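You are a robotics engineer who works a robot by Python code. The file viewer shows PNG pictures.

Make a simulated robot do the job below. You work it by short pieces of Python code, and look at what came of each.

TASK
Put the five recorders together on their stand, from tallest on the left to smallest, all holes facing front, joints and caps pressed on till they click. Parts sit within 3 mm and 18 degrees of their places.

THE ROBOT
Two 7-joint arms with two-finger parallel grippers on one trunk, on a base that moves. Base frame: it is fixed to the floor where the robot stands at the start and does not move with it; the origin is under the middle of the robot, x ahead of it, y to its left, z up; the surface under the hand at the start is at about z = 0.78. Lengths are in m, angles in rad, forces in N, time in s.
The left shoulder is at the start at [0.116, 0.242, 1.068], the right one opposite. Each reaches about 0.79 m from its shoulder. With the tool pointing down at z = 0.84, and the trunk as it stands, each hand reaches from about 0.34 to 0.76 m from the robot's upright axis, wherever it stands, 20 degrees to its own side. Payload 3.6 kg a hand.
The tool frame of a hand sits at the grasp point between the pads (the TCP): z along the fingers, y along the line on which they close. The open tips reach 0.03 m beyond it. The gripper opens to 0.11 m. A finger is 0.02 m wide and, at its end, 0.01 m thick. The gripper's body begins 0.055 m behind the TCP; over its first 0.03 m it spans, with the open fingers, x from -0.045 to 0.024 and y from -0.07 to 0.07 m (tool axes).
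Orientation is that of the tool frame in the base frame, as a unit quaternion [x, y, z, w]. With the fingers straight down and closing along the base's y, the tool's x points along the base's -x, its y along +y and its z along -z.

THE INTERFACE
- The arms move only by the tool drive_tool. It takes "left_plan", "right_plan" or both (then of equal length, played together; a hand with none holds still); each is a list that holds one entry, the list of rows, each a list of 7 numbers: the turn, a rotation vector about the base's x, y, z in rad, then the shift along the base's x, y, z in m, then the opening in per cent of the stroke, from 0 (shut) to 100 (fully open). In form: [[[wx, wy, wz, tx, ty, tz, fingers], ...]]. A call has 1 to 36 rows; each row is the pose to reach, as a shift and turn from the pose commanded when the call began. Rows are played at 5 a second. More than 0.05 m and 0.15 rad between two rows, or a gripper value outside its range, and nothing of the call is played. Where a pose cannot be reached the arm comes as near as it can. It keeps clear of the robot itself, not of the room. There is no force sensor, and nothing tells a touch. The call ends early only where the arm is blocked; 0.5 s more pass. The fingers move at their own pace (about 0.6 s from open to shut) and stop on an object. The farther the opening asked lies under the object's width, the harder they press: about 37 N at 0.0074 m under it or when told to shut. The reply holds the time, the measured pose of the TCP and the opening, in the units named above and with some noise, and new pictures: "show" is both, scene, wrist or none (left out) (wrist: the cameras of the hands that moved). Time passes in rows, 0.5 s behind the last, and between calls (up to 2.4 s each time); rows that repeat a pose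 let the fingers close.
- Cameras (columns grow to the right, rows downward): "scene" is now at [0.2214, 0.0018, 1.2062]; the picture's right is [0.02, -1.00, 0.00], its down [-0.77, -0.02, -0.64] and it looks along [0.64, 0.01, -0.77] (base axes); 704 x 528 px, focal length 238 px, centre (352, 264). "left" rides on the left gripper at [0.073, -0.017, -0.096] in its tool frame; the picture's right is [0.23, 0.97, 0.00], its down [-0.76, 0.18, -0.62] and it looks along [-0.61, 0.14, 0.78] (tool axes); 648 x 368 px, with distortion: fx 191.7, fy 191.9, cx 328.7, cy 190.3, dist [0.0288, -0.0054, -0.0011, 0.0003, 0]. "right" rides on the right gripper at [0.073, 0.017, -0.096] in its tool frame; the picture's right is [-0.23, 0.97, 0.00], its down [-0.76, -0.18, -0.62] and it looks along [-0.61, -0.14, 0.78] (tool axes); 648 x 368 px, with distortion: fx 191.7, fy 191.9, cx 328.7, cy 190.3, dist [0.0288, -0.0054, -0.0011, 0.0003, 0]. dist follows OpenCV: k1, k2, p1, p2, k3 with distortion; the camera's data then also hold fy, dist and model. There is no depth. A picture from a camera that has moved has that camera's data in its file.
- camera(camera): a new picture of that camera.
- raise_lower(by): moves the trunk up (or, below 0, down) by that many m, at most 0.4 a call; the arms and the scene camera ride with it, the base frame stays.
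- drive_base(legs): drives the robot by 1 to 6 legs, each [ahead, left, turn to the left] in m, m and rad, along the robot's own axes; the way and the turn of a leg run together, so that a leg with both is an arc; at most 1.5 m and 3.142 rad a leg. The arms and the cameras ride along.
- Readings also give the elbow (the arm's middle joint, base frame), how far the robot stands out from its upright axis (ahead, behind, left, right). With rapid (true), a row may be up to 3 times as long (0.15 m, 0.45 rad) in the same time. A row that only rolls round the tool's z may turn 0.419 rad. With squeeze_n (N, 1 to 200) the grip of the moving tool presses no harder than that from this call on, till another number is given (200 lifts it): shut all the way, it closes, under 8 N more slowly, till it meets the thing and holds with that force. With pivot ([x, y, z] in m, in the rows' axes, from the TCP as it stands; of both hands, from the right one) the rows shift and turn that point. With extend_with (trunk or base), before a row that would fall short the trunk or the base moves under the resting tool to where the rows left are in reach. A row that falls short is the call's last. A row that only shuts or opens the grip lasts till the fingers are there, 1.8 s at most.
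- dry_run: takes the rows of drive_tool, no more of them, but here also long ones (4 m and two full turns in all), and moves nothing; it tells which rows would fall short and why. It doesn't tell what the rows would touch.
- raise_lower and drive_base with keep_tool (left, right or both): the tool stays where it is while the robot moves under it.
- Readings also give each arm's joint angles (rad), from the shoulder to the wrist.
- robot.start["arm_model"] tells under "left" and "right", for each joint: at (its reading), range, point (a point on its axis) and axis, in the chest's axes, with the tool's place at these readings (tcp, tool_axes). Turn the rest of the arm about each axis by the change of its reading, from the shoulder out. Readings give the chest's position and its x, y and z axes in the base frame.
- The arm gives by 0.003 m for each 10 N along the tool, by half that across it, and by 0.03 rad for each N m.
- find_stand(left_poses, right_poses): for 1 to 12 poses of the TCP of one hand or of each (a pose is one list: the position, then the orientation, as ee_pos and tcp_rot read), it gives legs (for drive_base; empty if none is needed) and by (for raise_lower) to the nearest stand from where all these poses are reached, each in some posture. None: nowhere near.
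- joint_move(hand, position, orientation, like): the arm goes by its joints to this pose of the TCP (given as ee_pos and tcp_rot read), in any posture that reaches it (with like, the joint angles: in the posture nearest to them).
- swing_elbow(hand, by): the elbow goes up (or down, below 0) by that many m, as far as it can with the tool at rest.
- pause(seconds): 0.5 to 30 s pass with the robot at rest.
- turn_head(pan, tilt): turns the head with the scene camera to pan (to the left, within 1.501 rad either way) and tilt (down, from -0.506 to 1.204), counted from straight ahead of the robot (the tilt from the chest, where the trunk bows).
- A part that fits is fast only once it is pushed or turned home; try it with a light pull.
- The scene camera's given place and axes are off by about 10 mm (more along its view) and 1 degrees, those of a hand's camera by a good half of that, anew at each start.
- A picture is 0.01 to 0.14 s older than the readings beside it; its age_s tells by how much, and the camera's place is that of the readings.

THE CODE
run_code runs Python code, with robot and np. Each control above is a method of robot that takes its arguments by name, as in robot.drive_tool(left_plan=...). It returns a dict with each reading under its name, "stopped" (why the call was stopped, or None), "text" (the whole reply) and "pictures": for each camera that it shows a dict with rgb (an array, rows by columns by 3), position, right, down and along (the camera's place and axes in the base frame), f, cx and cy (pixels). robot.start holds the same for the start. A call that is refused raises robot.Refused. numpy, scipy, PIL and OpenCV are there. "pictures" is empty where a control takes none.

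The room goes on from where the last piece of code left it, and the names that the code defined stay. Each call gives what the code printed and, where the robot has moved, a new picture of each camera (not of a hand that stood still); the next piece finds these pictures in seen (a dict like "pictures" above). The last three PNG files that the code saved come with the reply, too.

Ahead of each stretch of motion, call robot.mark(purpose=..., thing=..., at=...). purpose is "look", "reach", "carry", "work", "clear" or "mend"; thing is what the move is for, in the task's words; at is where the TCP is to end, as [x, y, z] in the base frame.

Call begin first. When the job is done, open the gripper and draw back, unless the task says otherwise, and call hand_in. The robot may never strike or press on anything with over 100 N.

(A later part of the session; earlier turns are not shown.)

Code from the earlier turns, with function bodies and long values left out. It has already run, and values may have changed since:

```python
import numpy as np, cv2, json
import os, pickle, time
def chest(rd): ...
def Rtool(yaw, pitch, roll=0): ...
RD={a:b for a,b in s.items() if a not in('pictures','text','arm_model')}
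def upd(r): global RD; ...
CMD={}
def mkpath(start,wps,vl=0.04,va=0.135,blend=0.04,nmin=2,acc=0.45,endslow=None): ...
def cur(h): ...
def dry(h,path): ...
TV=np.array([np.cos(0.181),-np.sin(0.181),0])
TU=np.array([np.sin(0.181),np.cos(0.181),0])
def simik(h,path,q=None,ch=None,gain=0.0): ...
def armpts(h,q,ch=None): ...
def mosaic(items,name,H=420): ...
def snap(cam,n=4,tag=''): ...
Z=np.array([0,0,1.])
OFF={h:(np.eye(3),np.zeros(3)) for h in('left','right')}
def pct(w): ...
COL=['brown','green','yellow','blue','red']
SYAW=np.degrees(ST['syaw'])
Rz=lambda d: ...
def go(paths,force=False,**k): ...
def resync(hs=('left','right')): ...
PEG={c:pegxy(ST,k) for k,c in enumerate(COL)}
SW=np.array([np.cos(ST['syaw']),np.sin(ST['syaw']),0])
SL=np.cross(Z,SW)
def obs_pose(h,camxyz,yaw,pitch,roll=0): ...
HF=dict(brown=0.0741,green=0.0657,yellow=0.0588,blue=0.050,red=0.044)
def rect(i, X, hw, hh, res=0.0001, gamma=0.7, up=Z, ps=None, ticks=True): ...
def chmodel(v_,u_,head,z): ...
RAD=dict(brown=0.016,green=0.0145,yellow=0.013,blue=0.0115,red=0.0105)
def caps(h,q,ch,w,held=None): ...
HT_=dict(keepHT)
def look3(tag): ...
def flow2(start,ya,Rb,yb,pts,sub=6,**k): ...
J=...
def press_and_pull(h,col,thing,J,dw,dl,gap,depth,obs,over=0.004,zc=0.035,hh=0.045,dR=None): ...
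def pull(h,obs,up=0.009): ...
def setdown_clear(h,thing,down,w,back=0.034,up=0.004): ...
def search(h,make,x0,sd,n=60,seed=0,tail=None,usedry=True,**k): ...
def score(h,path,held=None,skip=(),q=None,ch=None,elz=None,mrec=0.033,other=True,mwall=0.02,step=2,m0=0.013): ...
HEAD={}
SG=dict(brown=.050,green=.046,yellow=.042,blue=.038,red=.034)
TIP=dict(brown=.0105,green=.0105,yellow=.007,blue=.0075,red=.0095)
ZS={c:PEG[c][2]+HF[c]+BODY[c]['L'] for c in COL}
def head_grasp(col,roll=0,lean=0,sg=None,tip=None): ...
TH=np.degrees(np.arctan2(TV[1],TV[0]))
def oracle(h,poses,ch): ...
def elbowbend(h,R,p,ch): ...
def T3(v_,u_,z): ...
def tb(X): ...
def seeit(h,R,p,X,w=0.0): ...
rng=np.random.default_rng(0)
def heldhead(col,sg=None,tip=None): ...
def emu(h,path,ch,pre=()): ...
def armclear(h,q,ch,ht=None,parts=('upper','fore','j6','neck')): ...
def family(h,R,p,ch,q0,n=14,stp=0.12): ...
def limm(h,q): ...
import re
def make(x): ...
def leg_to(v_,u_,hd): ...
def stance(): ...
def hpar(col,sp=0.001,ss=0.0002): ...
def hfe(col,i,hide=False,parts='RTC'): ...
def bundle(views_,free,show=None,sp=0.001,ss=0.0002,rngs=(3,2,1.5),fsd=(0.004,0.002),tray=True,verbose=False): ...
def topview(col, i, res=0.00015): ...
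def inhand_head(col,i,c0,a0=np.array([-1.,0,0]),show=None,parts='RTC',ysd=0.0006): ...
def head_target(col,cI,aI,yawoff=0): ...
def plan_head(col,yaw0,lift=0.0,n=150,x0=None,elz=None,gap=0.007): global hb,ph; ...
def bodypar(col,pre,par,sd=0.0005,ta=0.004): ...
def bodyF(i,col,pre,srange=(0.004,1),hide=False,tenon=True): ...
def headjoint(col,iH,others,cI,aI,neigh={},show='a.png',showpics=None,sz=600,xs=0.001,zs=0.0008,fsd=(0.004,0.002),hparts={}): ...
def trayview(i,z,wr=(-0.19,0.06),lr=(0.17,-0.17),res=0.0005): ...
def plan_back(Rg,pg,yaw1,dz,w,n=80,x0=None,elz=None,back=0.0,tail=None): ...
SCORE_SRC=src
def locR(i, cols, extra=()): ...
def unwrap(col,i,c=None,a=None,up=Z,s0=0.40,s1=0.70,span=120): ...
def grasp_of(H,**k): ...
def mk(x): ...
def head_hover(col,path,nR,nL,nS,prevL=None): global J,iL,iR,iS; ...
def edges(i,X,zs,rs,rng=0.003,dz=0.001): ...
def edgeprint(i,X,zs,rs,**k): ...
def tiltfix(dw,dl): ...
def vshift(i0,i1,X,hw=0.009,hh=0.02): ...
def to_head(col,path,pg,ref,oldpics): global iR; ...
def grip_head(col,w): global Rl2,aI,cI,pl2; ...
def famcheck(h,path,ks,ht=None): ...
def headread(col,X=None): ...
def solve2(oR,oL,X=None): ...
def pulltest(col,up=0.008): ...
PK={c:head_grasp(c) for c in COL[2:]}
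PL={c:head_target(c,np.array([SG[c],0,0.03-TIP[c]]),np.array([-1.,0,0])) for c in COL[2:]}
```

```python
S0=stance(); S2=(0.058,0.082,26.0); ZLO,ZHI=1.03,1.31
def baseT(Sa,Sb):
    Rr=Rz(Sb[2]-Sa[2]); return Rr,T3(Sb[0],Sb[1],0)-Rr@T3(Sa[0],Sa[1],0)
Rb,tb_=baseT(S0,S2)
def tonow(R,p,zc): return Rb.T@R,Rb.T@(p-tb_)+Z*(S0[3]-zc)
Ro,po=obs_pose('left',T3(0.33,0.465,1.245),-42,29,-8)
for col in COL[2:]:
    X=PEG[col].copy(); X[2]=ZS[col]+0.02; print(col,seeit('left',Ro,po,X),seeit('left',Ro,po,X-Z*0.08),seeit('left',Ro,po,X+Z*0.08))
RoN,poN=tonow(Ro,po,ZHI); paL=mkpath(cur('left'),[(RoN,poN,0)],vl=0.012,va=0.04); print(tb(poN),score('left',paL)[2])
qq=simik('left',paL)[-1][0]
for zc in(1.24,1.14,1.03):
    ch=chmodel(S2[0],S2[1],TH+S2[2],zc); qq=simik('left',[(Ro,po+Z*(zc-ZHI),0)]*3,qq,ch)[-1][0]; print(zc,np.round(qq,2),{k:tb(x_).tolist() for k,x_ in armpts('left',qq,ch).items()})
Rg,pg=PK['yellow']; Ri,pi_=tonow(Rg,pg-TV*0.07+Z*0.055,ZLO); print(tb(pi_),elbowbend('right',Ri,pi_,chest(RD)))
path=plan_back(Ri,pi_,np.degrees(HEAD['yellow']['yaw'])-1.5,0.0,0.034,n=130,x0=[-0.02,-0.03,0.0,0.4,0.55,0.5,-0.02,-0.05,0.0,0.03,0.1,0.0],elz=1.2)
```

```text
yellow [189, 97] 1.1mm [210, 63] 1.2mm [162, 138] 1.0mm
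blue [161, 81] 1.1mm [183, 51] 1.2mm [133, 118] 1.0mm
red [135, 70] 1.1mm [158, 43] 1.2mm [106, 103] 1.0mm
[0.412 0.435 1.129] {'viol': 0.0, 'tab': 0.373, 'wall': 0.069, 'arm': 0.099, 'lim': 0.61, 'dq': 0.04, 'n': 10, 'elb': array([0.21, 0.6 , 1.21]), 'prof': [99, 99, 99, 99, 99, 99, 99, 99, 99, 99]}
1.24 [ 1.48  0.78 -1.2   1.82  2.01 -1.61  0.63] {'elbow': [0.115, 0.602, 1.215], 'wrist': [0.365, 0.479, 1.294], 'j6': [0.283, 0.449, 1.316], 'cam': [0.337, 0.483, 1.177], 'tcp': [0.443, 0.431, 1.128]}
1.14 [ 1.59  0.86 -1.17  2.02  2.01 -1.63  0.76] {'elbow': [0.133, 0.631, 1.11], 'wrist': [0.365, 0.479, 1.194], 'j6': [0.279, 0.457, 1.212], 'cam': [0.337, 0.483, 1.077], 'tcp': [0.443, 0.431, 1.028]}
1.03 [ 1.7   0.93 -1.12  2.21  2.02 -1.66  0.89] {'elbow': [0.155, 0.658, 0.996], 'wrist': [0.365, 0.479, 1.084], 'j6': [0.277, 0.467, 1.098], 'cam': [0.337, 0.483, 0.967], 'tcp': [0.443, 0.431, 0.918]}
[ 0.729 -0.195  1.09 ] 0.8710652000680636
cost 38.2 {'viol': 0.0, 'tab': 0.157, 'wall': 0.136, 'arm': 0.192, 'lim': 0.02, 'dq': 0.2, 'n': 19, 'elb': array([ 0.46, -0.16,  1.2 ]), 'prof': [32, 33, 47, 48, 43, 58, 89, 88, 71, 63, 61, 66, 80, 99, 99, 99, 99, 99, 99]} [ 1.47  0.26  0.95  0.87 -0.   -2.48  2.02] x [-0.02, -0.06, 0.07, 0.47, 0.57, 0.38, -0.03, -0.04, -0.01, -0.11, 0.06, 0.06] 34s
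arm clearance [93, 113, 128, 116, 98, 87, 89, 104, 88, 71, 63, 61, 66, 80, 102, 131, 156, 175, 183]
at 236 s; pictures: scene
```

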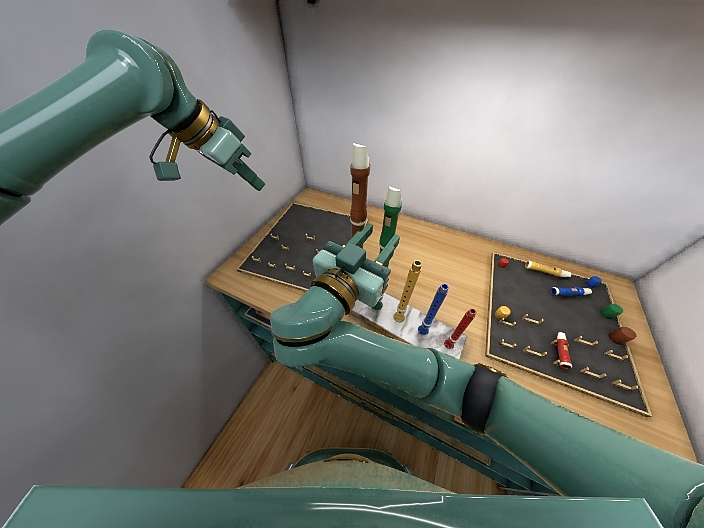

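```python
def jsim(h,q0,q1,ch=None,n=16,held=None,w=0.034,quiet=False):
    ch=chest(RD) if ch is None else ch; rec=[];wall=9;tab=9;P=[]
    for t in np.linspace(0,1,n):
        q=q0+(q1-q0)*t; rec.append(int(1000*armclear(h,q,ch,parts=('upper','fore','j6','neck','body','cam','f1','f-1','t1','t-1')))); C=caps(h,q,ch,w); P.append(armpts(h,q,ch)['tcp'])
        wall=min(wall,min(0.475+min(a@TU,b@TU)-r for a,b,r in C.values())); tab=min(tab,min(min(a[2],b[2])-r for a,b,r in C.values())-0.78)
    if not quiet: print('rec',rec,'wall %.3f tab %.3f'%(wall,tab),'dq',np.round(q1-q0,2)); print('  tcp',[tb(p).tolist() for p in P[::3]])
    return min(rec),wall,tab
ch=chest(RD); Fm=family('right',Ri,pi_,ch,np.array([1.3,0.9,-1.2,0.87,2.0,-1.8,2.4]),n=8)
for q in Fm[::2]:
    qq=q.copy()
    for t in(0.25,0.5,0.75,1):
        zc=S0[3]+(ZLO-S0[3])*t; chx=chmodel(S2[0],S2[1],TH+S2[2],zc); qq=simik('right',[(Rg,pg-TV*0.07+Z*(0.055+zc-ZLO),0)]*2,qq,chx)[-1][0]
    qe=simik('right',mkpath((Rg,pg-TV*0.07+Z*0.055,0),[(Rg,pg,0)]),qq,chx)[-1][0]
    print(np.round(q,2),'elb',tb(armpts('right',q,ch)['elbow']),'-> low',tb(armpts('right',qq,chx)['elbow']),'pick',np.round(qe,2),tb(armpts('right',qe,chx)['elbow']))
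st=cur('right'); Rm_,pm_=Rtool(-30,50),T3(0.46,-0.12,1.09)
def make(x): return flow2(st,(SYAW,90,0),Rm_,(-30,50,0),[(st[1]+SW*x[0]+SL*x[1]+Z*x[2],np.clip(x[3:6],0,1)),(T3(x[6],0.02,x[7]),np.clip(x[8],0,1),pct(0.034)),(pm_,1)],blend=0.03,sub=3)
seg1,q1=search('right',make,[-0.015,-0.05,0,0,0.05,0,0.42,1.09,0.5],[.015,.02,.02,.1,.1,.05,.02,.02,.2],n=60,mrec=0.05,m0=0.02)
jsim('right',q1,Fm[len(Fm)//2])
```

```text
[ 2.11  0.93 -2.34  0.87  2.56 -1.73  2.35] elb [ 0.444 -0.236  1.307] -> low [ 0.505 -0.29   1.086] pick [ 2.21  0.98 -2.3   0.82  2.5  -1.62  2.23] [ 0.562 -0.215  1.064]
[ 2.    0.97 -2.07  0.87  2.43 -1.84  2.44] elb [ 0.444 -0.244  1.288] -> low [ 0.506 -0.294  1.062] pick [ 2.09  1.02 -2.02  0.82  2.36 -1.72  2.3 ] [ 0.56  -0.222  1.046]
[ 1.86  1.   -1.78  0.87  2.31 -1.95  2.51] elb [ 0.444 -0.247  1.269] -> low [ 0.508 -0.295  1.045] pick [ 1.95  1.04 -1.72  0.82  2.23 -1.83  2.36] [ 0.559 -0.226  1.029]
[ 1.73  1.01 -1.5   0.87  2.21 -2.07  2.57] elb [ 0.446 -0.247  1.251] -> low [ 0.509 -0.294  1.029] pick [ 1.8   1.04 -1.41  0.82  2.11 -1.94  2.42] [ 0.559 -0.226  1.011]
[ 1.59  0.99 -1.21  0.87  2.11 -2.2   2.64] elb [ 0.448 -0.244  1.233] -> low [ 0.511 -0.292  1.013] pick [ 1.66  1.02 -1.11  0.82  1.99 -2.06  2.47] [ 0.559 -0.222  0.993]
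[ 1.46  0.95 -0.93  0.87  2.02 -2.34  2.7 ] elb [ 0.45  -0.237  1.214] -> low [ 0.514 -0.287  0.995] pick [ 1.53  0.97 -0.79  0.82  1.86 -2.2   2.51] [ 0.561 -0.215  0.974]
[ 1.36  0.89 -0.65  0.87  1.92 -2.49  2.76] elb [ 0.453 -0.226  1.197] -> low [ 0.517 -0.282  0.981] pick [ 1.46  0.92 -0.57  0.82  1.75 -2.3   2.54] [ 0.562 -0.205  0.96 ]
[ 1.29  0.81 -0.38  0.87  1.83 -2.67  2.83] elb [ 0.457 -0.209  1.181] -> low [ 0.517 -0.28   0.977] pick [ 1.44  0.9  -0.51  0.82  1.72 -2.33  2.54] [ 0.563 -0.202  0.956]
cost 1068.7 {} [ 0.57 -0.37  0.35  2.51 -0.09 -2.35  0.61] x [-0.03, -0.08, -0.02, -0.2, 0.05, 0.07, 0.45, 1.08, 0.77] 8s
rec [123, 98, 71, 50, 39, 41, 54, 71, 78, 94, 120, 155, 198, 248, 277, 297] wall 0.169 tab 0.146 dq [ 1.02  1.36 -1.56 -1.63  2.2   0.15  2.02]
  tcp [[0.511, -0.106, 1.087], [0.625, 0.033, 1.177], [0.669, 0.128, 1.184], [0.711, 0.107, 1.131], [0.741, -0.023, 1.092], [0.729, -0.195, 1.09]]
at 236 s; pictures: none, as the robot has not moved
```

```python
qT=Fm[6]; print(np.round(qT,2))
def mk2(x):
    Rm_,pm_=Rtool(x[9],x[10]),T3(*x[11:14])
    return flow2(st,(SYAW,90,0),Rm_,(x[9],x[10],0),[(st[1]+SW*x[0]+SL*x[1]+Z*x[2],np.clip(x[3:6],0,1)),(T3(x[6],0.0,x[7]),np.clip(x[8],0,1),pct(0.034)),(pm_,1)],blend=0.03,sub=3)
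def cost2(x,verbose=False):
    pa=mk2(x); c,q,info=score('right',pa,mrec=0.05,m0=0.02,mwall=0.05)
    if not info: return c
    rec,wall,tab=jsim('right',q,qT,n=9,quiet=not verbose)
    if verbose: print(info,np.round(q,2))
    return c+5*np.abs(q-qT).max()+0.4*max(0,130-rec)+1000*max(0,0.06-wall)+1000*max(0,0.1-tab)
x=np.array([-0.015,-0.05,0,0,0.05,0,0.47,1.08,0.5,-25,25,0.58,-0.2,1.05]); sdx=np.array([.015,.02,.02,.1,.1,.05,.02,.02,.2,12,12,.03,.03,.03]); bc=cost2(x); t0=time.time()
while time.time()-t0<60:
    y=x+sdx*rng.normal(size=len(x))*(rng.random(len(x))<0.45)*rng.choice([1,0.5]); c=cost2(y)
    if c<bc: x,bc=y,c
print(bc,np.round(x,2).tolist()); cost2(x,True); seg1=mk2(x); print(dry('right',seg1)); famcheck('right',seg1,range(2,len(seg1),2))
```

```text
[ 1.73  1.01 -1.5   0.87  2.21 -2.07  2.57]
43.87978942477305 [-0.03, -0.05, 0.03, -0.21, -0.16, 0.01, 0.56, 1.14, 0.6, -48.9, 14.22, 0.6, -0.19, 1.22]
rec [129, 162, 197, 230, 246, 262, 267, 292, 307] wall 0.166 tab 0.279 dq [ 0.18  1.1  -2.36 -0.89  2.37  0.76  1.74]
  tcp [[0.597, -0.187, 1.22], [0.722, -0.083, 1.425], [0.774, -0.061, 1.245]]
{'viol': 0.0, 'tab': 0.119, 'wall': 0.231, 'arm': 0.183, 'lim': 0.03, 'dq': 0.23, 'n': 15, 'elb': array([ 0.45, -0.05,  1.22]), 'prof': [26, 34, 45, 51, 47, 62, 85, 77, 67, 71, 89, 99, 99, 99, 99]} [ 1.55 -0.09  0.87  1.76 -0.16 -2.83  0.83]
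right hand would fall short: row 3 (row 3: the arm would meet the robot's body; short by 0.006 m and 0.017 rad; another posture of the arm reaches the last pose; with extend_with the robot looks for a place from which the rows are in reach)
2 sim elb z 0.96 0.97:95 0.96:103 0.96:113 0.95:126 0.95:140 0.95:140 0.94:140 0.94:140
4 sim elb z 0.96 0.96:102 0.96:102 0.96:102 0.96:102 0.95:102 0.95:102 0.95:102 0.95:102
6 sim elb z 0.97 0.97:98 0.97:98 0.97:98 0.98:98 0.98:98 0.98:98
8 sim elb z 1.02 1.02:77 1.02:83 1.02:88 1.03:93
10 sim elb z 1.10 1.10:71 1.10:76 1.11:80
12 sim elb z 1.18 1.18:102 1.19:99 1.20:95 1.21:92 1.22:90 1.23:91 1.24:94
14 sim elb z 1.22 1.22:129 1.22:127 1.23:124 1.24:123 1.25:123 1.26:124 1.28:128
at 236 s; pictures: scene
```

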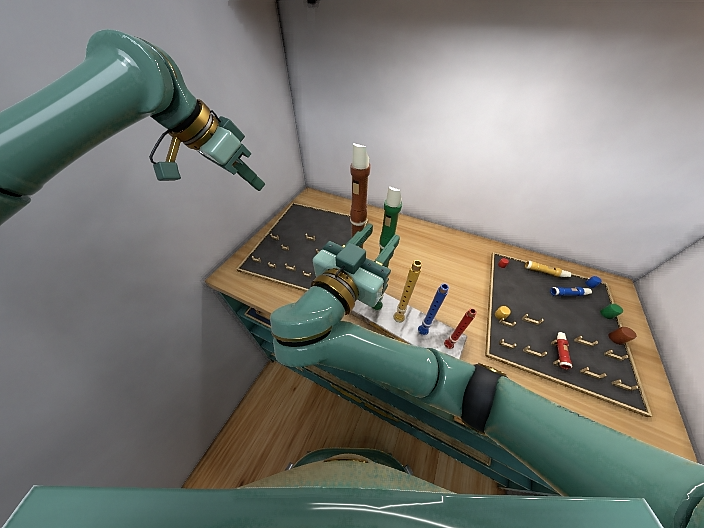

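```python
yawY=np.degrees(HEAD['yellow']['yaw'])
def after(q,R,p,S=S2,zlo=ZLO,col='yellow',verbose=True):
    S0=stance(); Rb,tb_=baseT(S0,S); R2,p2=Rb@R,Rb@p+tb_; qq=q.copy(); E=[]
    for t in(0.25,0.5,0.75,1):
        chx=chmodel(S[0],S[1],TH+S[2],S0[3]+(zlo-S0[3])*t); qq=simik('right',[(R2,p2,0)]*2,qq,chx)[-1][0]; E.append(tb(armpts('right',qq,chx)['elbow']).tolist())
    Rg,pg=PK[col]; qe=simik('right',mkpath((R2,p2,0),[(Rg,pg+Z*0.05,0),(Rg,pg,0)]),qq,chx)[-1][0]
    if verbose: print('low',np.round(qq,2),E,'pick',np.round(qe,2),tb(armpts('right',qe,chx)['elbow']))
    return E[-1],tb(armpts('right',qe,chx)['elbow'])
for yaw1,e in[(-70,T3(0.66,-0.2,0.90)),(-40,T3(0.64,-0.22,0.89))]:
    Ri=Rtool(yaw1,0); path=plan_back(Ri,e,yaw1,0.0,0.034,n=110,x0=[-0.03,-0.05,0.0,0.3,0.5,0.4,-0.012,-0.05,0.0,0.0,0.08,0.0],elz=1.2)
    q=simik('right',path)[-1][0]; after(q,Ri,e)
```

```text
cost 41.7 {'viol': 0.0, 'tab': 0.113, 'wall': 0.212, 'arm': 0.192, 'lim': 0.16, 'dq': 0.2, 'n': 18, 'elb': array([ 0.37, -0.18,  1.02]), 'prof': [31, 32, 35, 41, 57, 62, 59, 67, 74, 72, 66, 63, 67, 70, 79, 88, 93, 93]} [ 0.77  0.27  0.69  1.24  0.71 -2.46  1.64] x [0.04, -0.06, 0.07, 0.39, 0.53, 0.41, -0.03, -0.04, -0.0, -0.14, -0.12, 0.24] 25s
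arm clearance [91, 104, 117, 119, 106, 99, 100, 103, 93, 81, 72, 66, 64, 66, 70, 79, 88, 93]
low [ 1.67  0.02  1.12  1.67 -0.14 -2.78  1.1 ] [[0.462, -0.083, 0.987], [0.504, -0.027, 0.974], [0.542, 0.007, 0.969], [0.573, 0.027, 0.965]] pick [ 1.67  0.3   1.12  0.82 -0.27 -2.22  1.78] [ 0.592 -0.058  0.97 ]
cost 65.2 {'viol': 0.006, 'tab': 0.112, 'wall': 0.091, 'arm': 0.199, 'lim': 0.01, 'dq': 0.19, 'n': 20, 'elb': array([ 0.3 , -0.34,  1.07]), 'prof': [18, 38, 30, 42, 45, 53, 46, 46, 51, 55, 62, 72, 85, 99, 99, 99, 99, 99, 99, 99]} [ 0.47  0.92 -0.14  1.31  1.6  -2.06  1.51] x [-0.01, -0.07, 0.05, 0.31, 0.2, 0.46, -0.01, -0.07, -0.01, 0.04, -0.05, -0.03] 27s
arm clearance [89, 99, 117, 122, 112, 98, 91, 84, 82, 83, 87, 95, 108, 125, 146, 164, 183, 205, 221, 227]
low [ 0.31  1.43  0.33  1.74  2.42 -2.44  2.02] [[0.415, -0.305, 1.039], [0.426, -0.326, 1.021], [0.435, -0.341, 1.014], [0.444, -0.344, 0.989]] pick [ 1.43  0.88 -0.45  0.82  1.69 -2.36  2.55] [ 0.563 -0.199  0.953]
at 236 s; pictures: scene
```

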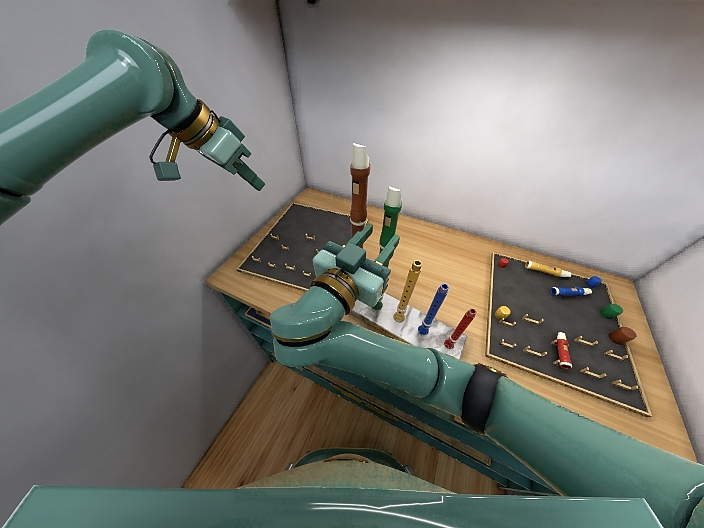

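```python
SCORE_SRC=SCORE_SRC.replace('step=2','step=1').replace('100*max(0,0.15-lim)','100*max(0,LIMM-lim)'); LIMM=0.25; exec(SCORE_SRC)
yaw1=-15; e=T3(0.63,-0.225,0.895); Ri=Rtool(yaw1,0)
path=plan_back(Ri,e,yaw1,0.0,0.034,n=200,x0=[0.0,-0.06,0.03,0.4,0.4,0.4,-0.012,-0.05,0.0,0.0,0.03,0.0],elz=1.15)
q=simik('right',path)[-1][0]; after(q,Ri,e); famcheck('right',path,range(2,len(path),3))
```

```text
cost 74.9 {'viol': 0.011, 'tab': 0.113, 'wall': 0.043, 'arm': 0.198, 'lim': 0.01, 'dq': 0.2, 'n': 21, 'elb': array([ 0.3 , -0.38,  1.13]), 'prof': [21, 36, 23, 29, 40, 45, 42, 41, 56, 66, 75, 87, 99, 99, 99, 99, 99, 99, 99, 99, 99]} [ 0.56  1.17 -0.55  1.37  1.77 -1.75  1.06] x [0.01, -0.07, 0.05, 0.06, 0.18, 0.43, -0.02, -0.06, -0.02, -0.3, -0.0, 0.08] 48s
arm clearance [90, 101, 118, 123, 111, 96, 88, 82, 79, 87, 95, 104, 116, 131, 148, 167, 187, 199, 214, 225, 229]
low [ 0.67  1.83 -0.38  1.77  2.37 -1.81  1.17] [[0.414, -0.34, 1.104], [0.419, -0.353, 1.093], [0.422, -0.357, 1.09], [0.418, -0.35, 1.1]] pick [-0.79  2.29  0.35  0.82  2.84 -1.45  2.05] [ 0.567 -0.191  1.092]
2 sim elb z 0.96 0.96:101 0.96:109 0.96:118 0.95:129 0.94:140 0.94:140 0.94:140 0.93:140 0.93:140
5 sim elb z 0.97 1.00:96 0.99:96 0.98:96 0.98:96 0.97:96 0.96:96 0.95:96 0.95:96 0.94:96 0.94:96 0.93:96
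8 sim elb z 1.04 1.04:79
11 sim elb z 1.15 1.19:104 1.19:104 1.18:104 1.18:104 1.17:104 1.16:104 1.15:104 1.13:104 1.11:104 1.09:104 1.06:104 1.04:104 1.01:104
14 sim elb z 1.20 1.22:148 1.22:148 1.21:148 1.21:148 1.21:148 1.21:148 1.20:148 1.19:148 1.18:148 1.16:148 1.13:148 1.10:148 1.07:148
17 sim elb z 1.16 1.20:199 1.20:199 1.19:199 1.19:199 1.18:199 1.17:199 1.16:199 1.15:199 1.13:199 1.11:199 1.08:199 1.06:198 1.04:198
20 sim elb z 1.13 1.19:227 1.18:227 1.17:228 1.16:228 1.15:228 1.14:229 1.13:229 1.11:230 1.10:230 1.08:230 1.06:230 1.05:231 1.03:225
at 236 s; pictures: scene
```

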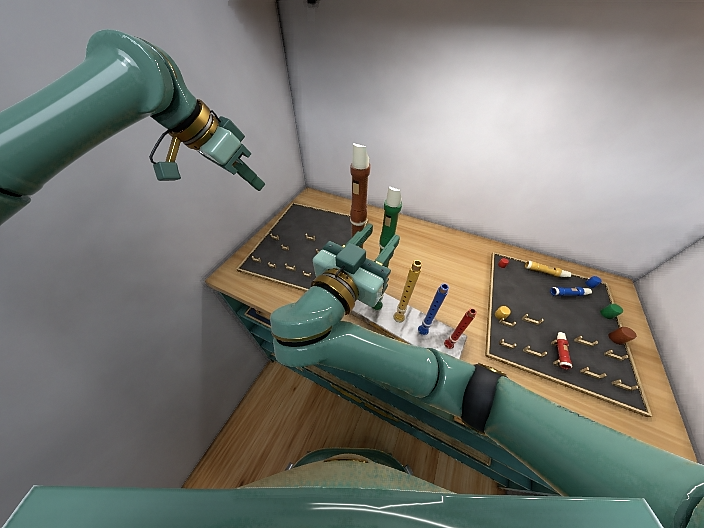

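```python
def optimise(cost,x,sdx,T=60,seed=0):
    rng=np.random.default_rng(seed); x=np.array(x,float); sdx=np.array(sdx,float); bc=cost(x); t0=time.time(); n=0
    while time.time()-t0<T:
        y=x+sdx*rng.normal(size=len(x))*(rng.random(len(x))<rng.choice([0.2,0.45]))*rng.choice([1,0.5,0.25]); c=cost(y); n+=1
        if c<bc: x,bc=y,c
    print('opt',n,round(bc,1),np.round(x,3).tolist()); return x
def viapath(st,vias,end,o=None,**k):
    # vias: rows of v,u,z,yaw,pitch
    W=[(Rtool(a[3],a[4]),T3(*a[:3]),st[2] if (o is None or j==0) else o) for j,a in enumerate(vias)]+list(end)
    return mkpath(st,W,**dict(dict(blend=0.035,endslow=0.35),**k))
st=cur('right'); print(tb(st[1]))
def mk3(x): return viapath(st,x.reshape(-1,5),[(Ri,e,pct(0.034))],pct(0.034))
def c3(x): return score('right',mk3(x),mrec=0.045,m0=0.02,mwall=0.04,step=2)[0]
x=optimise(c3,[0.415,0.18,1.08,-18,88, 0.405,0.0,0.99,-18,72, 0.47,-0.16,0.94,-15,40],[.015,.02,.02,6,6,.02,.03,.02,8,8,.03,.03,.02,8,10],70)
path=mk3(x); print(score('right',path,mrec=0.045,m0=0.02),dry('right',path)); q=simik('right',path)[-1][0]; after(q,Ri,e); famcheck('right',path,range(2,len(path),3))
```

```text
[0.435 0.238 1.091]
opt 344 33.7 [0.413, 0.234, 1.087, -13.488, 87.306, 0.397, -0.035, 1.007, -22.864, 109.276, 0.496, -0.11, 0.851, -16.505, 58.659]
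(np.float64(33.66425312185918), array([ 0.843 ,  1.2698, -0.9902,  1.3725,  1.8523, -1.5604,  1.0231]), {'viol': 0.0, 'tab': 0.027, 'wall': 0.049, 'arm': 0.195, 'lim': 0.25, 'dq': 0.31, 'n': 24, 'elb': array([ 0.31, -0.39,  1.16]), 'prof': [30, 40, 42, 50, 49, 60, 54, 51, 48, 51, 54, 47, 45, 47, 57, 74, 96, 99, 99, 99, 99, 99, 99, 99]}) right hand would fall short: row 3, 4, 5, 6, 7, 8, 9, 10, 11, 12, 13, 14, 15, 16, 17, 18, 19, 20, 21, 22, 23, 24 (row 3: the arm would meet the robot's body; short by 0.025 m and 0.035 rad; another posture of the arm reaches the last pose; with extend_with the robot looks for a place from which the rows are in reach)
low [ 1.16  1.68 -0.71  1.77  2.37 -2.07  1.34] [[0.42, -0.344, 1.135], [0.421, -0.354, 1.111], [0.421, -0.357, 1.083], [0.423, -0.356, 1.051]] pick [ 1.51  0.96 -0.73  0.82  1.83 -2.22  2.52] [ 0.561 -0.213  0.97 ]
2 sim elb z 0.96 0.97:96 0.96:104 0.96:113 0.95:124 0.95:137 0.94:148 0.94:148 0.93:148 0.93:148
5 sim elb z 0.96 0.97:139 0.97:139 0.96:139 0.96:139 0.95:139 0.95:139 0.95:139 0.94:139 0.94:139
8 sim elb z 1.00 1.01:128 1.01:128 1.01:128 1.00:128 1.00:128 1.00:128 0.99:128 0.99:128 0.99:128 0.99:128
11 sim elb z 1.04 1.06:105 1.06:105 1.05:105 1.05:105 1.04:105 1.04:105 1.03:105 1.03:105 1.02:105 1.02:105 1.01:105
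14 sim elb z 1.10 1.14:91 1.13:91 1.13:91 1.12:91 1.11:91 1.11:91 1.10:91 1.10:91 1.09:91 1.08:91 1.07:91 1.06:91 1.05:91
17 sim elb z 1.18 1.20:118 1.20:118 1.19:118 1.19:118 1.19:118 1.18:118 1.18:118 1.17:118 1.17:118 1.16:118 1.15:118 1.14:118 1.13:118
20 sim elb z 1.18 1.21:178 1.21:178 1.20:178 1.20:178 1.19:178 1.19:178 1.18:178 1.18:178 1.17:178 1.16:178 1.15:178 1.13:177 1.12:177
23 sim elb z 1.16 1.21:226 1.20:227 1.20:227 1.19:227 1.18:227 1.17:228 1.16:228 1.15:228 1.14:229 1.13:229 1.12:229 1.10:230 1.08:230
at 236 s; pictures: scene
```

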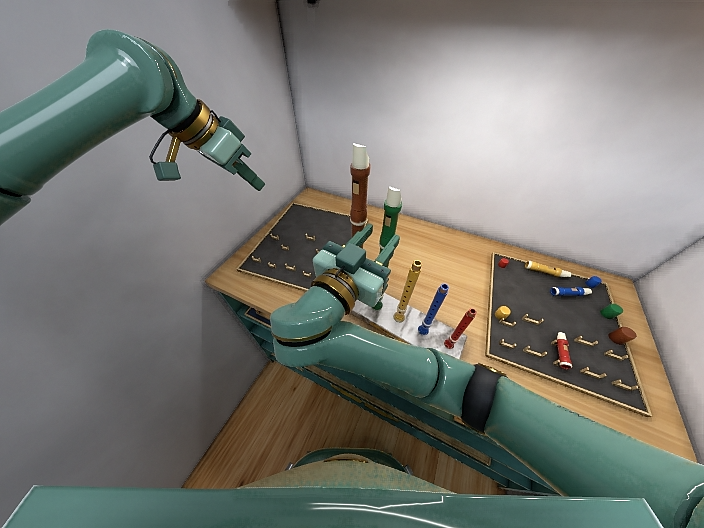

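```python
def withdry(h,mk,cost0,tail=()):
    best=[1e9]
    def f(x):
        pa=mk(x); c=cost0(pa)
        if c<best[0]:
            t=dry(h,pa+list(tail))
            if t!='every row is in reach':
                m=re.search(r'row (\d+)',t); c+=200+5*(len(pa)-int(m.group(1)) if m else 0)
            best[0]=min(best[0],c)
        return c
    return f
def c3(pa):
    c,q,info=score('right',pa,mrec=0.04,m0=0.02,mwall=0.04,step=2)
    return c+(400*max(0,0.885-min(a[1][2] for a in pa))+200*max(0,(info['elb']@TU)+0.27) if info else 0)
x=optimise(withdry('right',mk3,c3),[0.422,0.19,1.085,-18,88, 0.42,0.0,1.03,-15,78, 0.48,-0.14,0.94,-15,50],[.012,.02,.02,6,6,.015,.03,.02,8,8,.03,.03,.02,8,10],110)
path=mk3(x); print(score('right',path,mrec=0.04,m0=0.02),dry('right',path)); q=simik('right',path)[-1][0]; after(q,Ri,e); famcheck('right',path,range(2,len(path),3))
```

```text
opt 347 31.2 [0.427, 0.256, 1.085, -16.173, 97.24, 0.41, -0.023, 1.005, -21.233, 106.404, 0.479, -0.12, 0.895, -32.479, 77.289]
(np.float64(48.223647945440476), array([ 0.6561,  1.2168, -0.7091,  1.3725,  1.8026, -1.6698,  1.0484]), {'viol': 0.008, 'tab': 0.03, 'wall': 0.046, 'arm': 0.177, 'lim': 0.26, 'dq': 0.24, 'n': 25, 'elb': array([ 0.3 , -0.39,  1.14]), 'prof': [26, 19, 37, 29, 42, 39, 45, 40, 40, 48, 40, 41, 47, 56, 68, 83, 99, 99, 99, 99, 99, 99, 99, 99, 99]}) every row is in reach
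low [ 0.86  1.75 -0.48  1.77  2.37 -1.95  1.26] [[0.417, -0.343, 1.118], [0.42, -0.353, 1.101], [0.422, -0.357, 1.086], [0.42, -0.355, 1.073]] pick [ 1.45  0.9  -0.52  0.82  1.73 -2.32  2.54] [ 0.563 -0.203  0.957]
2 sim elb z 0.97 0.98:70 0.98:76 0.97:83 0.97:93 0.96:104 0.96:116 0.95:130 0.94:132 0.94:132 0.94:132
5 sim elb z 0.96 0.97:124 0.97:124 0.96:124 0.96:124 0.95:124 0.95:124 0.94:124 0.94:124 0.93:124
8 sim elb z 1.00 1.00:117 1.00:117 1.00:117 1.00:117 0.99:117 0.99:117 0.98:117 0.98:117 0.98:117 0.97:117
11 sim elb z 1.02 1.04:92 1.03:92 1.03:92 1.02:92 1.02:92 1.01:92 1.01:92 1.00:92 1.00:92 0.99:92
14 sim elb z 1.09 1.13:86 1.12:86 1.12:86 1.11:86 1.10:86 1.10:86 1.09:86 1.08:86 1.07:86 1.06:86 1.05:86 1.03:86 1.02:86
17 sim elb z 1.17 1.19:115 1.19:115 1.19:115 1.18:115 1.18:115 1.18:115 1.17:115 1.16:115 1.15:115 1.14:115 1.12:115 1.10:115 1.08:115
20 sim elb z 1.18 1.21:172 1.20:171 1.20:171 1.20:171 1.19:171 1.19:170 1.18:170 1.18:169 1.17:168 1.15:167 1.13:166 1.11:165 1.08:163
23 sim elb z 1.15 1.20:221 1.19:221 1.18:221 1.17:222 1.17:222 1.16:222 1.15:223 1.13:223 1.12:223 1.10:224 1.09:224 1.07:224 1.05:224
at 236 s; pictures: scene
```

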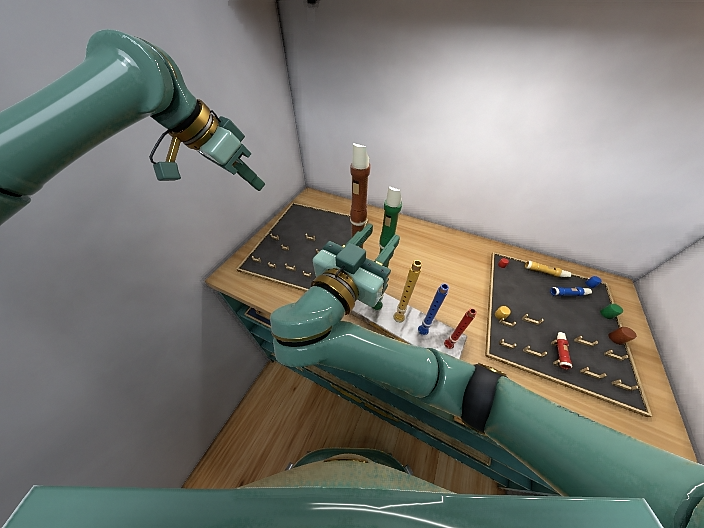

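```python
LIMM=0.15
lo_=np.array([0.40,0.12,1.04,-25,80, 0.39,-0.06,0.96,-30,60, 0.44,-0.2,0.90,-30,30]); hi_=np.array([0.44,0.21,1.10,-10,95, 0.45,0.03,1.08,-5,95, 0.55,-0.09,1.0,-5,80])
mk4=lambda x: mk3(np.clip(x,lo_,hi_))
def c3(pa):
    c,q,info=score('right',pa,mrec=0.038,m0=0.018,mwall=0.04,step=1)
    return c+(1000*max(0,0.05-info['tab'])+200*max(0,(info['elb']@TU)+0.27) if info else 0)
x=optimise(withdry('right',mk4,c3),[0.42,0.20,1.085,-17,94, 0.41,-0.02,1.005,-20,94, 0.48,-0.125,0.92,-25,70],[.012,.02,.02,6,6,.015,.03,.02,8,8,.03,.03,.02,8,10],110)
path=mk4(x); print(np.clip(x,lo_,hi_)); print(score('right',path,mrec=0.038,m0=0.018),dry('right',path)); q=simik('right',path)[-1][0]; after(q,Ri,e); famcheck('right',path,range(2,len(path),3))
```

```text
opt 81 323.6 [0.41, 0.23, 1.087, -10.818, 93.984, 0.409, -0.021, 1.005, -35.885, 104.108, 0.48, -0.113, 0.908, -26.355, 66.414]
[  0.41     0.21     1.0867 -10.8179  93.9836   0.4086  -0.0213   1.005  -30.      95.       0.48    -0.1131   0.9081 -26.3547  66.4143]
(np.float64(28.6024219385923), array([ 0.6086,  1.1954, -0.6291,  1.3725,  1.7863, -1.7072,  1.056 ]), {'viol': 0.0, 'tab': 0.066, 'wall': 0.043, 'arm': 0.204, 'lim': 0.16, 'dq': 0.26, 'n': 22, 'elb': array([ 0.3 , -0.38,  1.14]), 'prof': [28, 44, 41, 50, 41, 46, 38, 38, 44, 38, 43, 52, 65, 82, 99, 99, 99, 99, 99, 99, 99, 99]}) right hand would fall short: row 3, 4, 5, 6, 7, 8, 9, 10, 11, 12, 13, 14, 15, 16, 17, 18, 19, 20, 21, 22 (row 3: the arm would meet the robot's body; short by 0.029 m and 0.017 rad; another posture of the arm reaches the last pose; with extend_with the robot looks for a place from which the rows are in reach)
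low [ 0.77  1.78 -0.42  1.77  2.37 -1.89  1.22] [[0.415, -0.342, 1.111], [0.42, -0.353, 1.097], [0.422, -0.357, 1.088], [0.419, -0.353, 1.084]] pick [-0.8   2.29  0.38  0.82  2.82 -1.46  2.07] [ 0.567 -0.193  1.091]
2 sim elb z 0.96 0.98:88 0.97:94 0.97:102 0.96:112 0.95:123 0.95:135 0.94:146 0.94:146 0.93:146 0.93:146
5 sim elb z 0.95 0.96:134 0.96:134 0.95:134 0.95:134 0.95:134 0.94:134 0.94:134 0.94:134 0.93:134
8 sim elb z 0.99 1.00:108 0.99:108 0.99:108 0.99:108 0.98:108 0.98:108 0.98:108 0.97:108 0.97:108 0.97:108
11 sim elb z 1.07 1.11:87 1.11:87 1.10:87 1.09:87 1.09:87 1.08:87 1.07:87 1.06:87 1.05:87 1.04:87 1.03:87 1.02:87 1.01:87
14 sim elb z 1.17 1.19:107 1.19:107 1.19:107 1.18:107 1.18:107 1.17:107 1.17:107 1.16:107 1.15:107 1.13:107 1.11:107 1.09:107 1.07:107
17 sim elb z 1.18 1.21:172 1.21:172 1.20:172 1.20:171 1.20:171 1.19:171 1.18:170 1.18:170 1.17:169 1.15:168 1.13:166 1.10:164 1.07:162
20 sim elb z 1.14 1.19:221 1.19:221 1.18:221 1.17:222 1.16:222 1.15:222 1.14:223 1.13:223 1.11:223 1.09:224 1.08:224 1.06:224 1.04:224
at 236 s; pictures: scene
```

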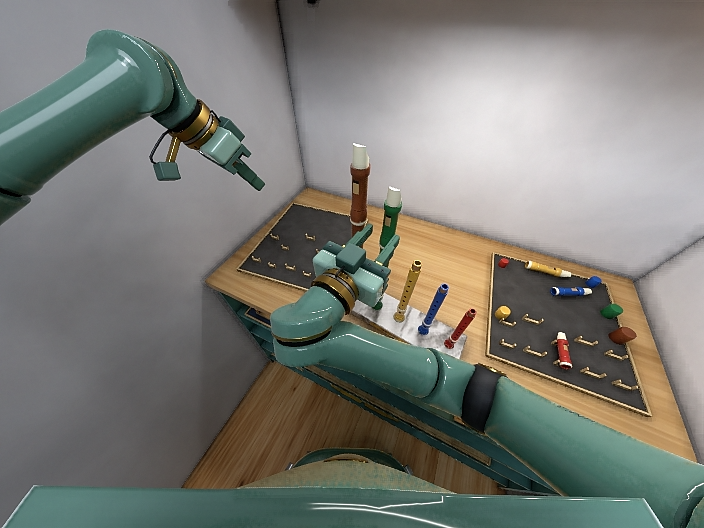

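```python
st=cur('right')
def vmin(u_,z_,yaw=-18,pit=90):
    R=Rtool(yaw,pit); vs=np.arange(0.47,0.35,-0.008); P=[(st[0],st[1]+TV*0.03,0),(R,T3(0.47,(u_+0.238)/2,z_),0)]+[(R,T3(v_,u_,z_),0) for v_ in vs]; t=dry('right',P)
    if t=='every row is in reach': return 0.35
    k=int(re.search(r'row (\d+)',t).group(1)); return round(vs[k-4],3) if k>3 else 9
for z_ in(1.09,1.05,1.01,0.97): print(z_,[vmin(u_,z_) for u_ in(0.22,0.17,0.12,0.07,0.02,-0.03,-0.08)])
print('pitch 75');
for z_ in(1.05,1.01,0.97): print(z_,[vmin(u_,z_,-18,75) for u_ in(0.22,0.17,0.12,0.07,0.02,-0.03,-0.08)])
print('yaw 0');
for z_ in(1.09,1.05,1.01): print(z_,[vmin(u_,z_,0,90) for u_ in(0.22,0.17,0.12,0.07,0.02,-0.03,-0.08)])
```

```text
1.09 [np.float64(0.398), np.float64(0.43), np.float64(0.446), np.float64(0.446), 9, 9, 9]
1.05 [np.float64(0.382), np.float64(0.414), np.float64(0.43), np.float64(0.438), np.float64(0.43), np.float64(0.47), 9]
1.01 [np.float64(0.366), np.float64(0.398), np.float64(0.414), np.float64(0.422), np.float64(0.414), np.float64(0.39), np.float64(0.414)]
0.97 [0.35, np.float64(0.374), np.float64(0.39), np.float64(0.398), np.float64(0.39), np.float64(0.366), 0.35]
pitch 75
1.05 [np.float64(0.39), np.float64(0.422), np.float64(0.438), np.float64(0.446), 9, 9, 9]
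1.01 [np.float64(0.382), np.float64(0.414), np.float64(0.43), np.float64(0.438), np.float64(0.43), 9, 9]
0.97 [np.float64(0.366), np.float64(0.398), np.float64(0.414), np.float64(0.422), np.float64(0.422), np.float64(0.39), np.float64(0.438)]
yaw 0
1.09 [np.float64(0.43), np.float64(0.438), np.float64(0.446), 9, 9, 9, 9]
1.05 [np.float64(0.414), np.float64(0.43), np.float64(0.43), np.float64(0.422), 9, 9, 9]
1.01 [np.float64(0.398), np.float64(0.414), np.float64(0.414), np.float64(0.406), np.float64(0.39), np.float64(0.422), np.float64(0.43)]
at 236 s; pictures: scene
```

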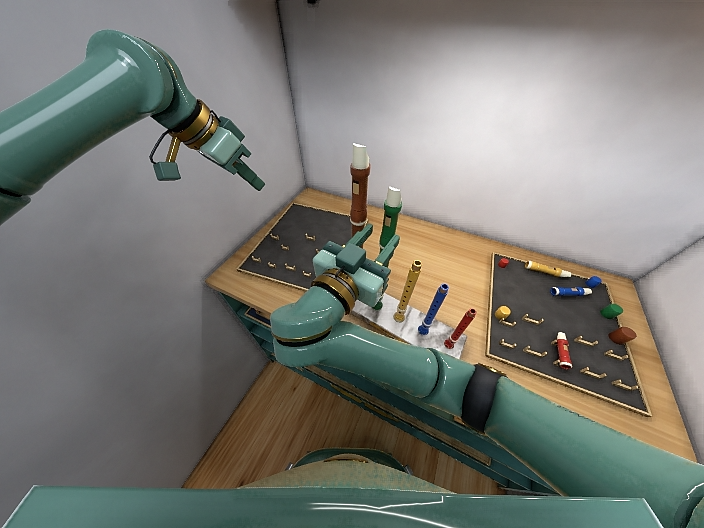

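```python
x0=np.array([0.425,0.19,1.092,-18,90, 0.447,0.10,1.062,-18,92, 0.435,0.0,1.012,-18,92, 0.47,-0.12,0.935,-18,72]); rg=np.array([.012,.02,.015,5,4]*3+[.03,.03,.02,8,12])
mk4=lambda x: mk3(np.clip(x,x0-rg,x0+rg))
def c3(pa):
    c,q,info=score('right',pa,mrec=0.032,m0=0.018,mwall=0.04,step=1)
    return c+(1000*max(0,0.05-info['tab'])+200*max(0,(info['elb']@TU)+0.27) if info else 0)
print(dry('right',mk4(x0)),score('right',mk4(x0),mrec=0.032,m0=0.018))
x=optimise(withdry('right',mk4,c3),x0,rg*0.7,70)
path=mk4(x); print(score('right',path,mrec=0.032,m0=0.018),dry('right',path)); q=simik('right',path)[-1][0]; after(q,Ri,e); famcheck('right',path,range(2,len(path),3))
```

```text
every row is in reach (np.float64(52.01341623448634), array([ 0.6732,  1.2235, -0.7367,  1.3725,  1.808 , -1.6576,  1.0458]), {'viol': 0.008, 'tab': 0.079, 'wall': 0.038, 'arm': 0.195, 'lim': 0.09, 'dq': 0.28, 'n': 22, 'elb': array([ 0.3 , -0.39,  1.15]), 'prof': [13, 33, 33, 44, 35, 41, 26, 33, 52, 62, 69, 74, 83, 97, 99, 99, 99, 99, 99, 99, 99, 99]})
opt 302 32.0 [0.41, 0.196, 1.087, -20.123, 83.1, 0.458, 0.069, 1.065, -23.781, 91.456, 0.431, 0.0, 1.014, -18.45, 100.703, 0.583, -0.141, 0.928, -30.205, 74.325]
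(np.float64(31.99181448067503), array([ 0.6503,  1.2145, -0.6995,  1.3725,  1.8007, -1.674 ,  1.0492]), {'viol': 0.001, 'tab': 0.067, 'wall': 0.041, 'arm': 0.194, 'lim': 0.15, 'dq': 0.26, 'n': 23, 'elb': array([ 0.3 , -0.39,  1.14]), 'prof': [21, 37, 35, 45, 42, 47, 30, 30, 36, 41, 59, 72, 82, 95, 99, 99, 99, 99, 99, 99, 99, 99, 99]}) every row is in reach
low [ 0.85  1.75 -0.47  1.77  2.37 -1.94  1.26] [[0.416, -0.343, 1.117], [0.42, -0.353, 1.101], [0.422, -0.357, 1.086], [0.42, -0.354, 1.074]] pick [ 1.44  0.9  -0.51  0.82  1.72 -2.33  2.54] [ 0.563 -0.202  0.956]
2 sim elb z 0.96 0.96:100 0.96:108 0.96:117 0.95:127 0.95:135 0.94:135 0.94:135 0.93:135 0.93:135
5 sim elb z 0.97 0.99:102 0.98:102 0.98:102 0.97:102 0.96:102 0.96:102 0.95:102 0.95:102 0.94:102 0.94:102
8 sim elb z 1.02 1.05:92 1.04:92 1.04:92 1.03:92 1.03:92 1.02:92 1.02:92 1.01:92 1.00:92 1.00:92 0.99:92 0.99:92
11 sim elb z 1.10 1.13:99 1.13:99 1.12:99 1.12:99 1.11:99 1.11:99 1.10:99 1.09:99 1.08:99 1.07:99 1.06:99 1.05:99 1.04:99
14 sim elb z 1.18 1.20:119 1.20:119 1.19:119 1.19:119 1.19:119 1.19:119 1.18:119 1.18:119 1.17:119 1.16:119 1.15:119 1.13:119 1.11:119
17 sim elb z 1.20 1.22:166 1.21:166 1.21:166 1.21:166 1.21:166 1.21:166 1.20:166 1.20:166 1.20:166 1.19:166 1.18:166 1.16:166 1.13:165
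20 sim elb z 1.16 1.20:208 1.19:208 1.19:209 1.18:209 1.18:209 1.17:209 1.16:209 1.15:210 1.13:210 1.11:210 1.09:210 1.07:210 1.05:210
at 236 s; pictures: scene
```

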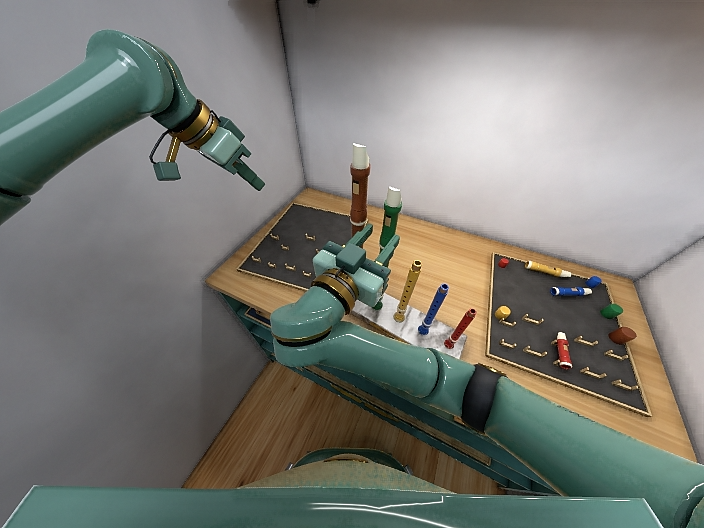

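```python
Rg,pg=PK['yellow']
robot.mark(purpose='reach',thing='yellow head joint',at=[float(a) for a in pg])
go({'right':path,'left':[cur('left')]*3+paL})
print(tb(np.array(RD['right_elbow'])),tb(np.array(RD['left_elbow'])))
after(np.array(RD['right_joint angles']),Ri,e)
```

```text
right n 23 wall {'elbow': 0.036, 'wrist': 0.193, 'j6': 0.242, 'cam': 0.219} zmin 0.853 ikerr 0.0002 lim 0.15 qend [ 0.65  1.21 -0.7   1.37  1.8  -1.67  1.05] elb [ 0.3   -0.386  1.143]
left n 13 wall {'elbow': 0.066, 'wrist': 0.151, 'j6': 0.199, 'cam': 0.169} zmin 1.148 ikerr 0.0002 lim 0.61 qend [ 1.52  0.81 -1.19  1.9   2.01 -1.62  0.68] elb [0.206 0.598 1.214]
right at [ 0.5803 -0.3339  0.8954] err mm [1.1 0.9 0.4] mrad [ 7.5 -0.3  4.7] w 0.0351 q [0.581, 1.176, -0.581, 1.365, 1.778, -1.726, 1.047] elb [0.2991, -0.3836, 1.1312] t 241.0
left at [0.4837 0.3548 1.1297] err mm [0.2 1.2 1. ] mrad [-7.   2.7 -1. ] w 0.0 q [1.515, 0.815, -1.189, 1.897, 2.011, -1.611, 0.674] elb [0.2089, 0.599, 1.2178] t 241.0
[ 0.363 -0.323  1.131] [0.098 0.627 1.218]
low [ 0.71  1.81 -0.4   1.77  2.37 -1.84  1.19] [[0.415, -0.341, 1.107], [0.42, -0.353, 1.095], [0.422, -0.357, 1.089], [0.419, -0.351, 1.093]] pick [-0.8   2.29  0.37  0.82  2.82 -1.46  2.07] [ 0.567 -0.193  1.091]
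at 241 s; pictures: scene, right, left
```

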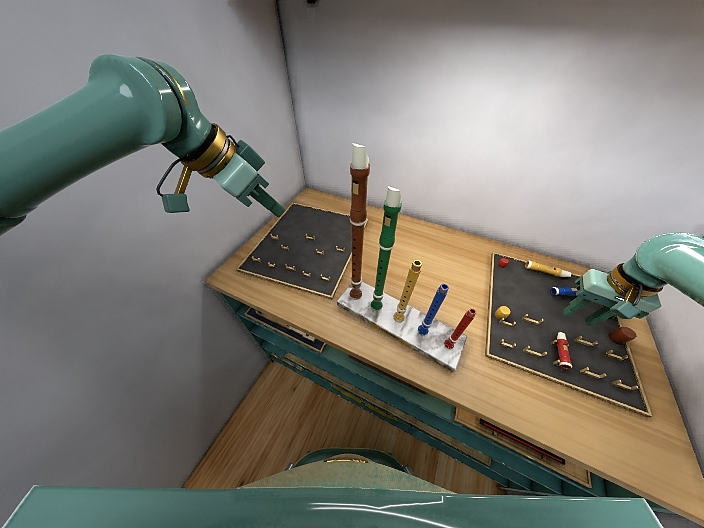

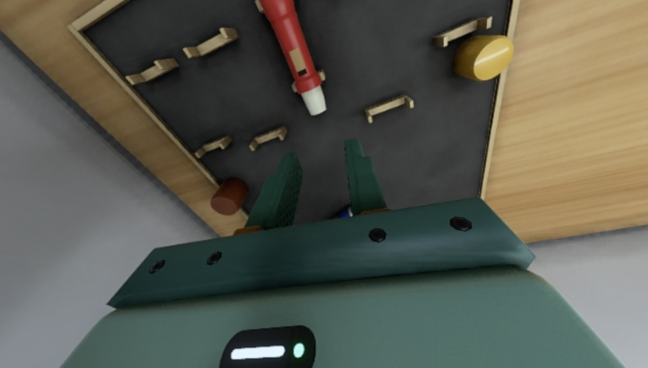

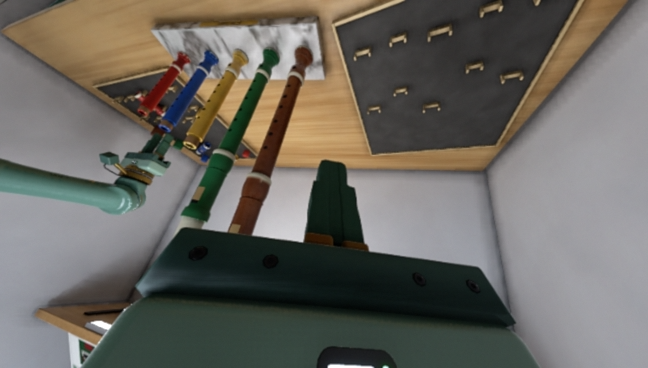

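```python
R1,e1=Rtool(-55,0),T3(0.70,-0.205,0.895); pa=mkpath(cur('right'),[(R1,e1,pct(0.034))]); c,q,info=score('right',pa); print(np.round(q,2),info); E,Ep=after(q,R1,e1)
assert E[1]<-0.27 and Ep[2]>0.93
robot.mark(purpose='reach',thing='yellow head joint',at=[float(a) for a in pg])
go({'right':pa})
r=upd(robot.drive_base(legs=[leg_to(*S2)])); resync(); print(stance(),tb(CMD['right'][1]),tb(CMD['left'][1]),r['stopped'])
```

```text
[ 0.91  0.92 -0.65  0.93  1.65 -1.83  1.6 ] {'viol': 0.0, 'tab': 0.164, 'wall': 0.099, 'arm': 0.359, 'lim': 0.9, 'dq': 0.1, 'n': 8, 'elb': array([ 0.36, -0.32,  1.12]), 'prof': [99, 99, 99, 99, 99, 99, 99, 99]}
low [ 1.29  1.33 -0.61  1.47  2.36 -2.48  2.22] [[0.467, -0.271, 1.081], [0.475, -0.29, 1.049], [0.484, -0.302, 1.02], [0.495, -0.306, 0.991]] pick [ 1.49  0.94 -0.66  0.82  1.8  -2.26  2.53] [ 0.561 -0.21   0.966]
right n 8 wall {'elbow': 0.087, 'wrist': 0.194, 'j6': 0.242, 'cam': 0.222} zmin 0.965 ikerr 0.0001 lim 0.90 qend [ 0.91  0.92 -0.65  0.93  1.65 -1.83  1.6 ] elb [ 0.364 -0.321  1.115]
right at [ 0.6516 -0.3272  0.8971] err mm [-0.1  0.4  2.1] mrad [ 2.1 -3.3 -1.5] w 0.0351 q [0.911, 0.92, -0.653, 0.929, 1.646, -1.826, 1.597] elb [0.3645, -0.3217, 1.1168] t 242.9
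(np.float64(0.0583), np.float64(0.0839), np.float64(25.9), 1.242) [ 0.749 -0.201  0.896] [0.445 0.432 1.13 ] None
at 244 s; pictures: scene, right, left
```

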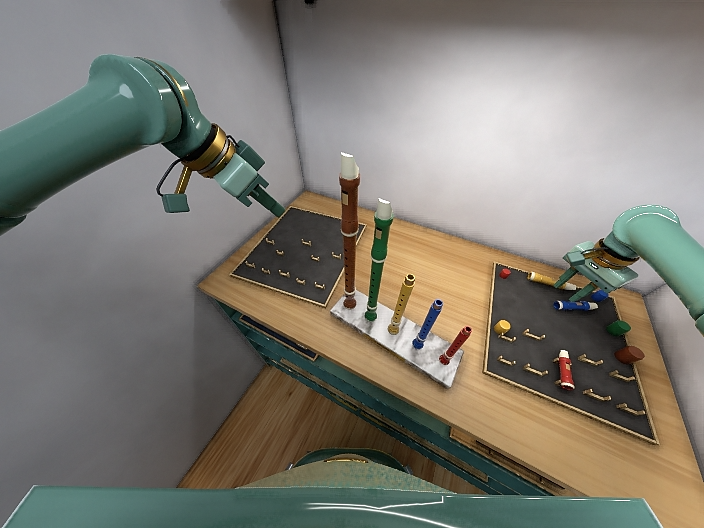

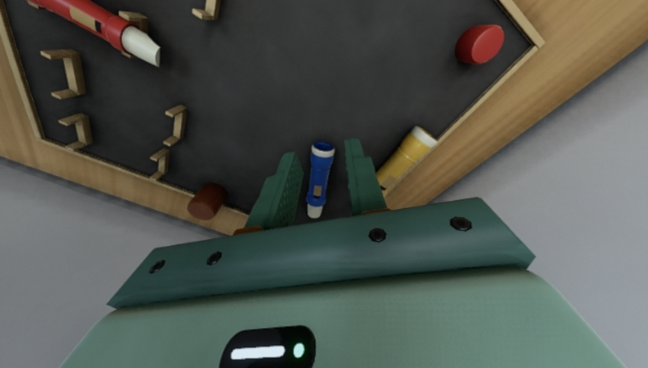

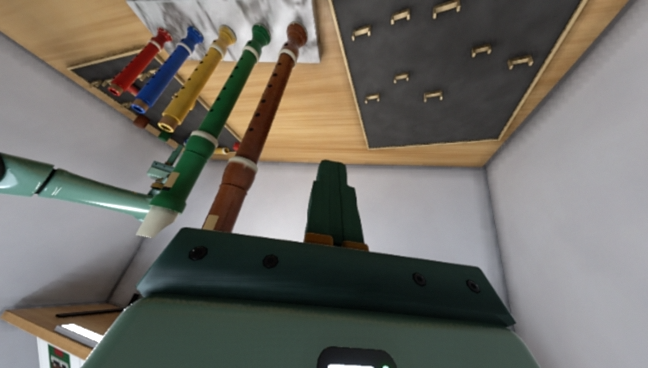

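```python
i_a=snap('right',4,'over blue'); i_b=snap('scene',4,'stance 2'); i_c=snap('left',4,'stance 2')
r=upd(robot.raise_lower(by=-0.205,keep_tool='right')); resync(); print(stance(),tb(CMD['right'][1]),tb(CMD['left'][1]),r['stopped'],RD['right_joint angles'],tb(np.array(RD['right_elbow'])),tb(np.array(RD['left_elbow'])),RD['time_s'])
Rg,pg=head_grasp('yellow'); OFF['right']=(np.eye(3),np.zeros(3))
pa=mkpath(cur('right'),[(Rg,pg+Z*0.045,pct(0.034))],endslow=0.35); c,q,info=score('right',pa+[(Rg,pg,pct(0.034))]); print(np.round(q,2),info,dry('right',pa+[(Rg,pg,0)]))
```

```text
(np.float64(0.058), np.float64(0.0839), np.float64(25.9), 1.0389) [ 0.748 -0.2    0.896] [0.444 0.432 0.925] None [1.278, 1.325, -0.628, 1.466, 2.314, -2.426, 2.176] [ 0.494 -0.305  0.997] [0.151 0.661 1.012] 248.0
[ 1.48  0.93 -0.7   0.79  1.78 -2.2   2.49] {'viol': 0.0, 'tab': 0.094, 'wall': 0.019, 'arm': 0.359, 'lim': 0.41, 'dq': 0.15, 'n': 10, 'elb': array([ 0.51, -0.31,  0.97]), 'prof': [99, 99, 99, 99, 99, 99, 99, 99, 99, 99]} every row is in reach
at 248 s; pictures: scene, left
```

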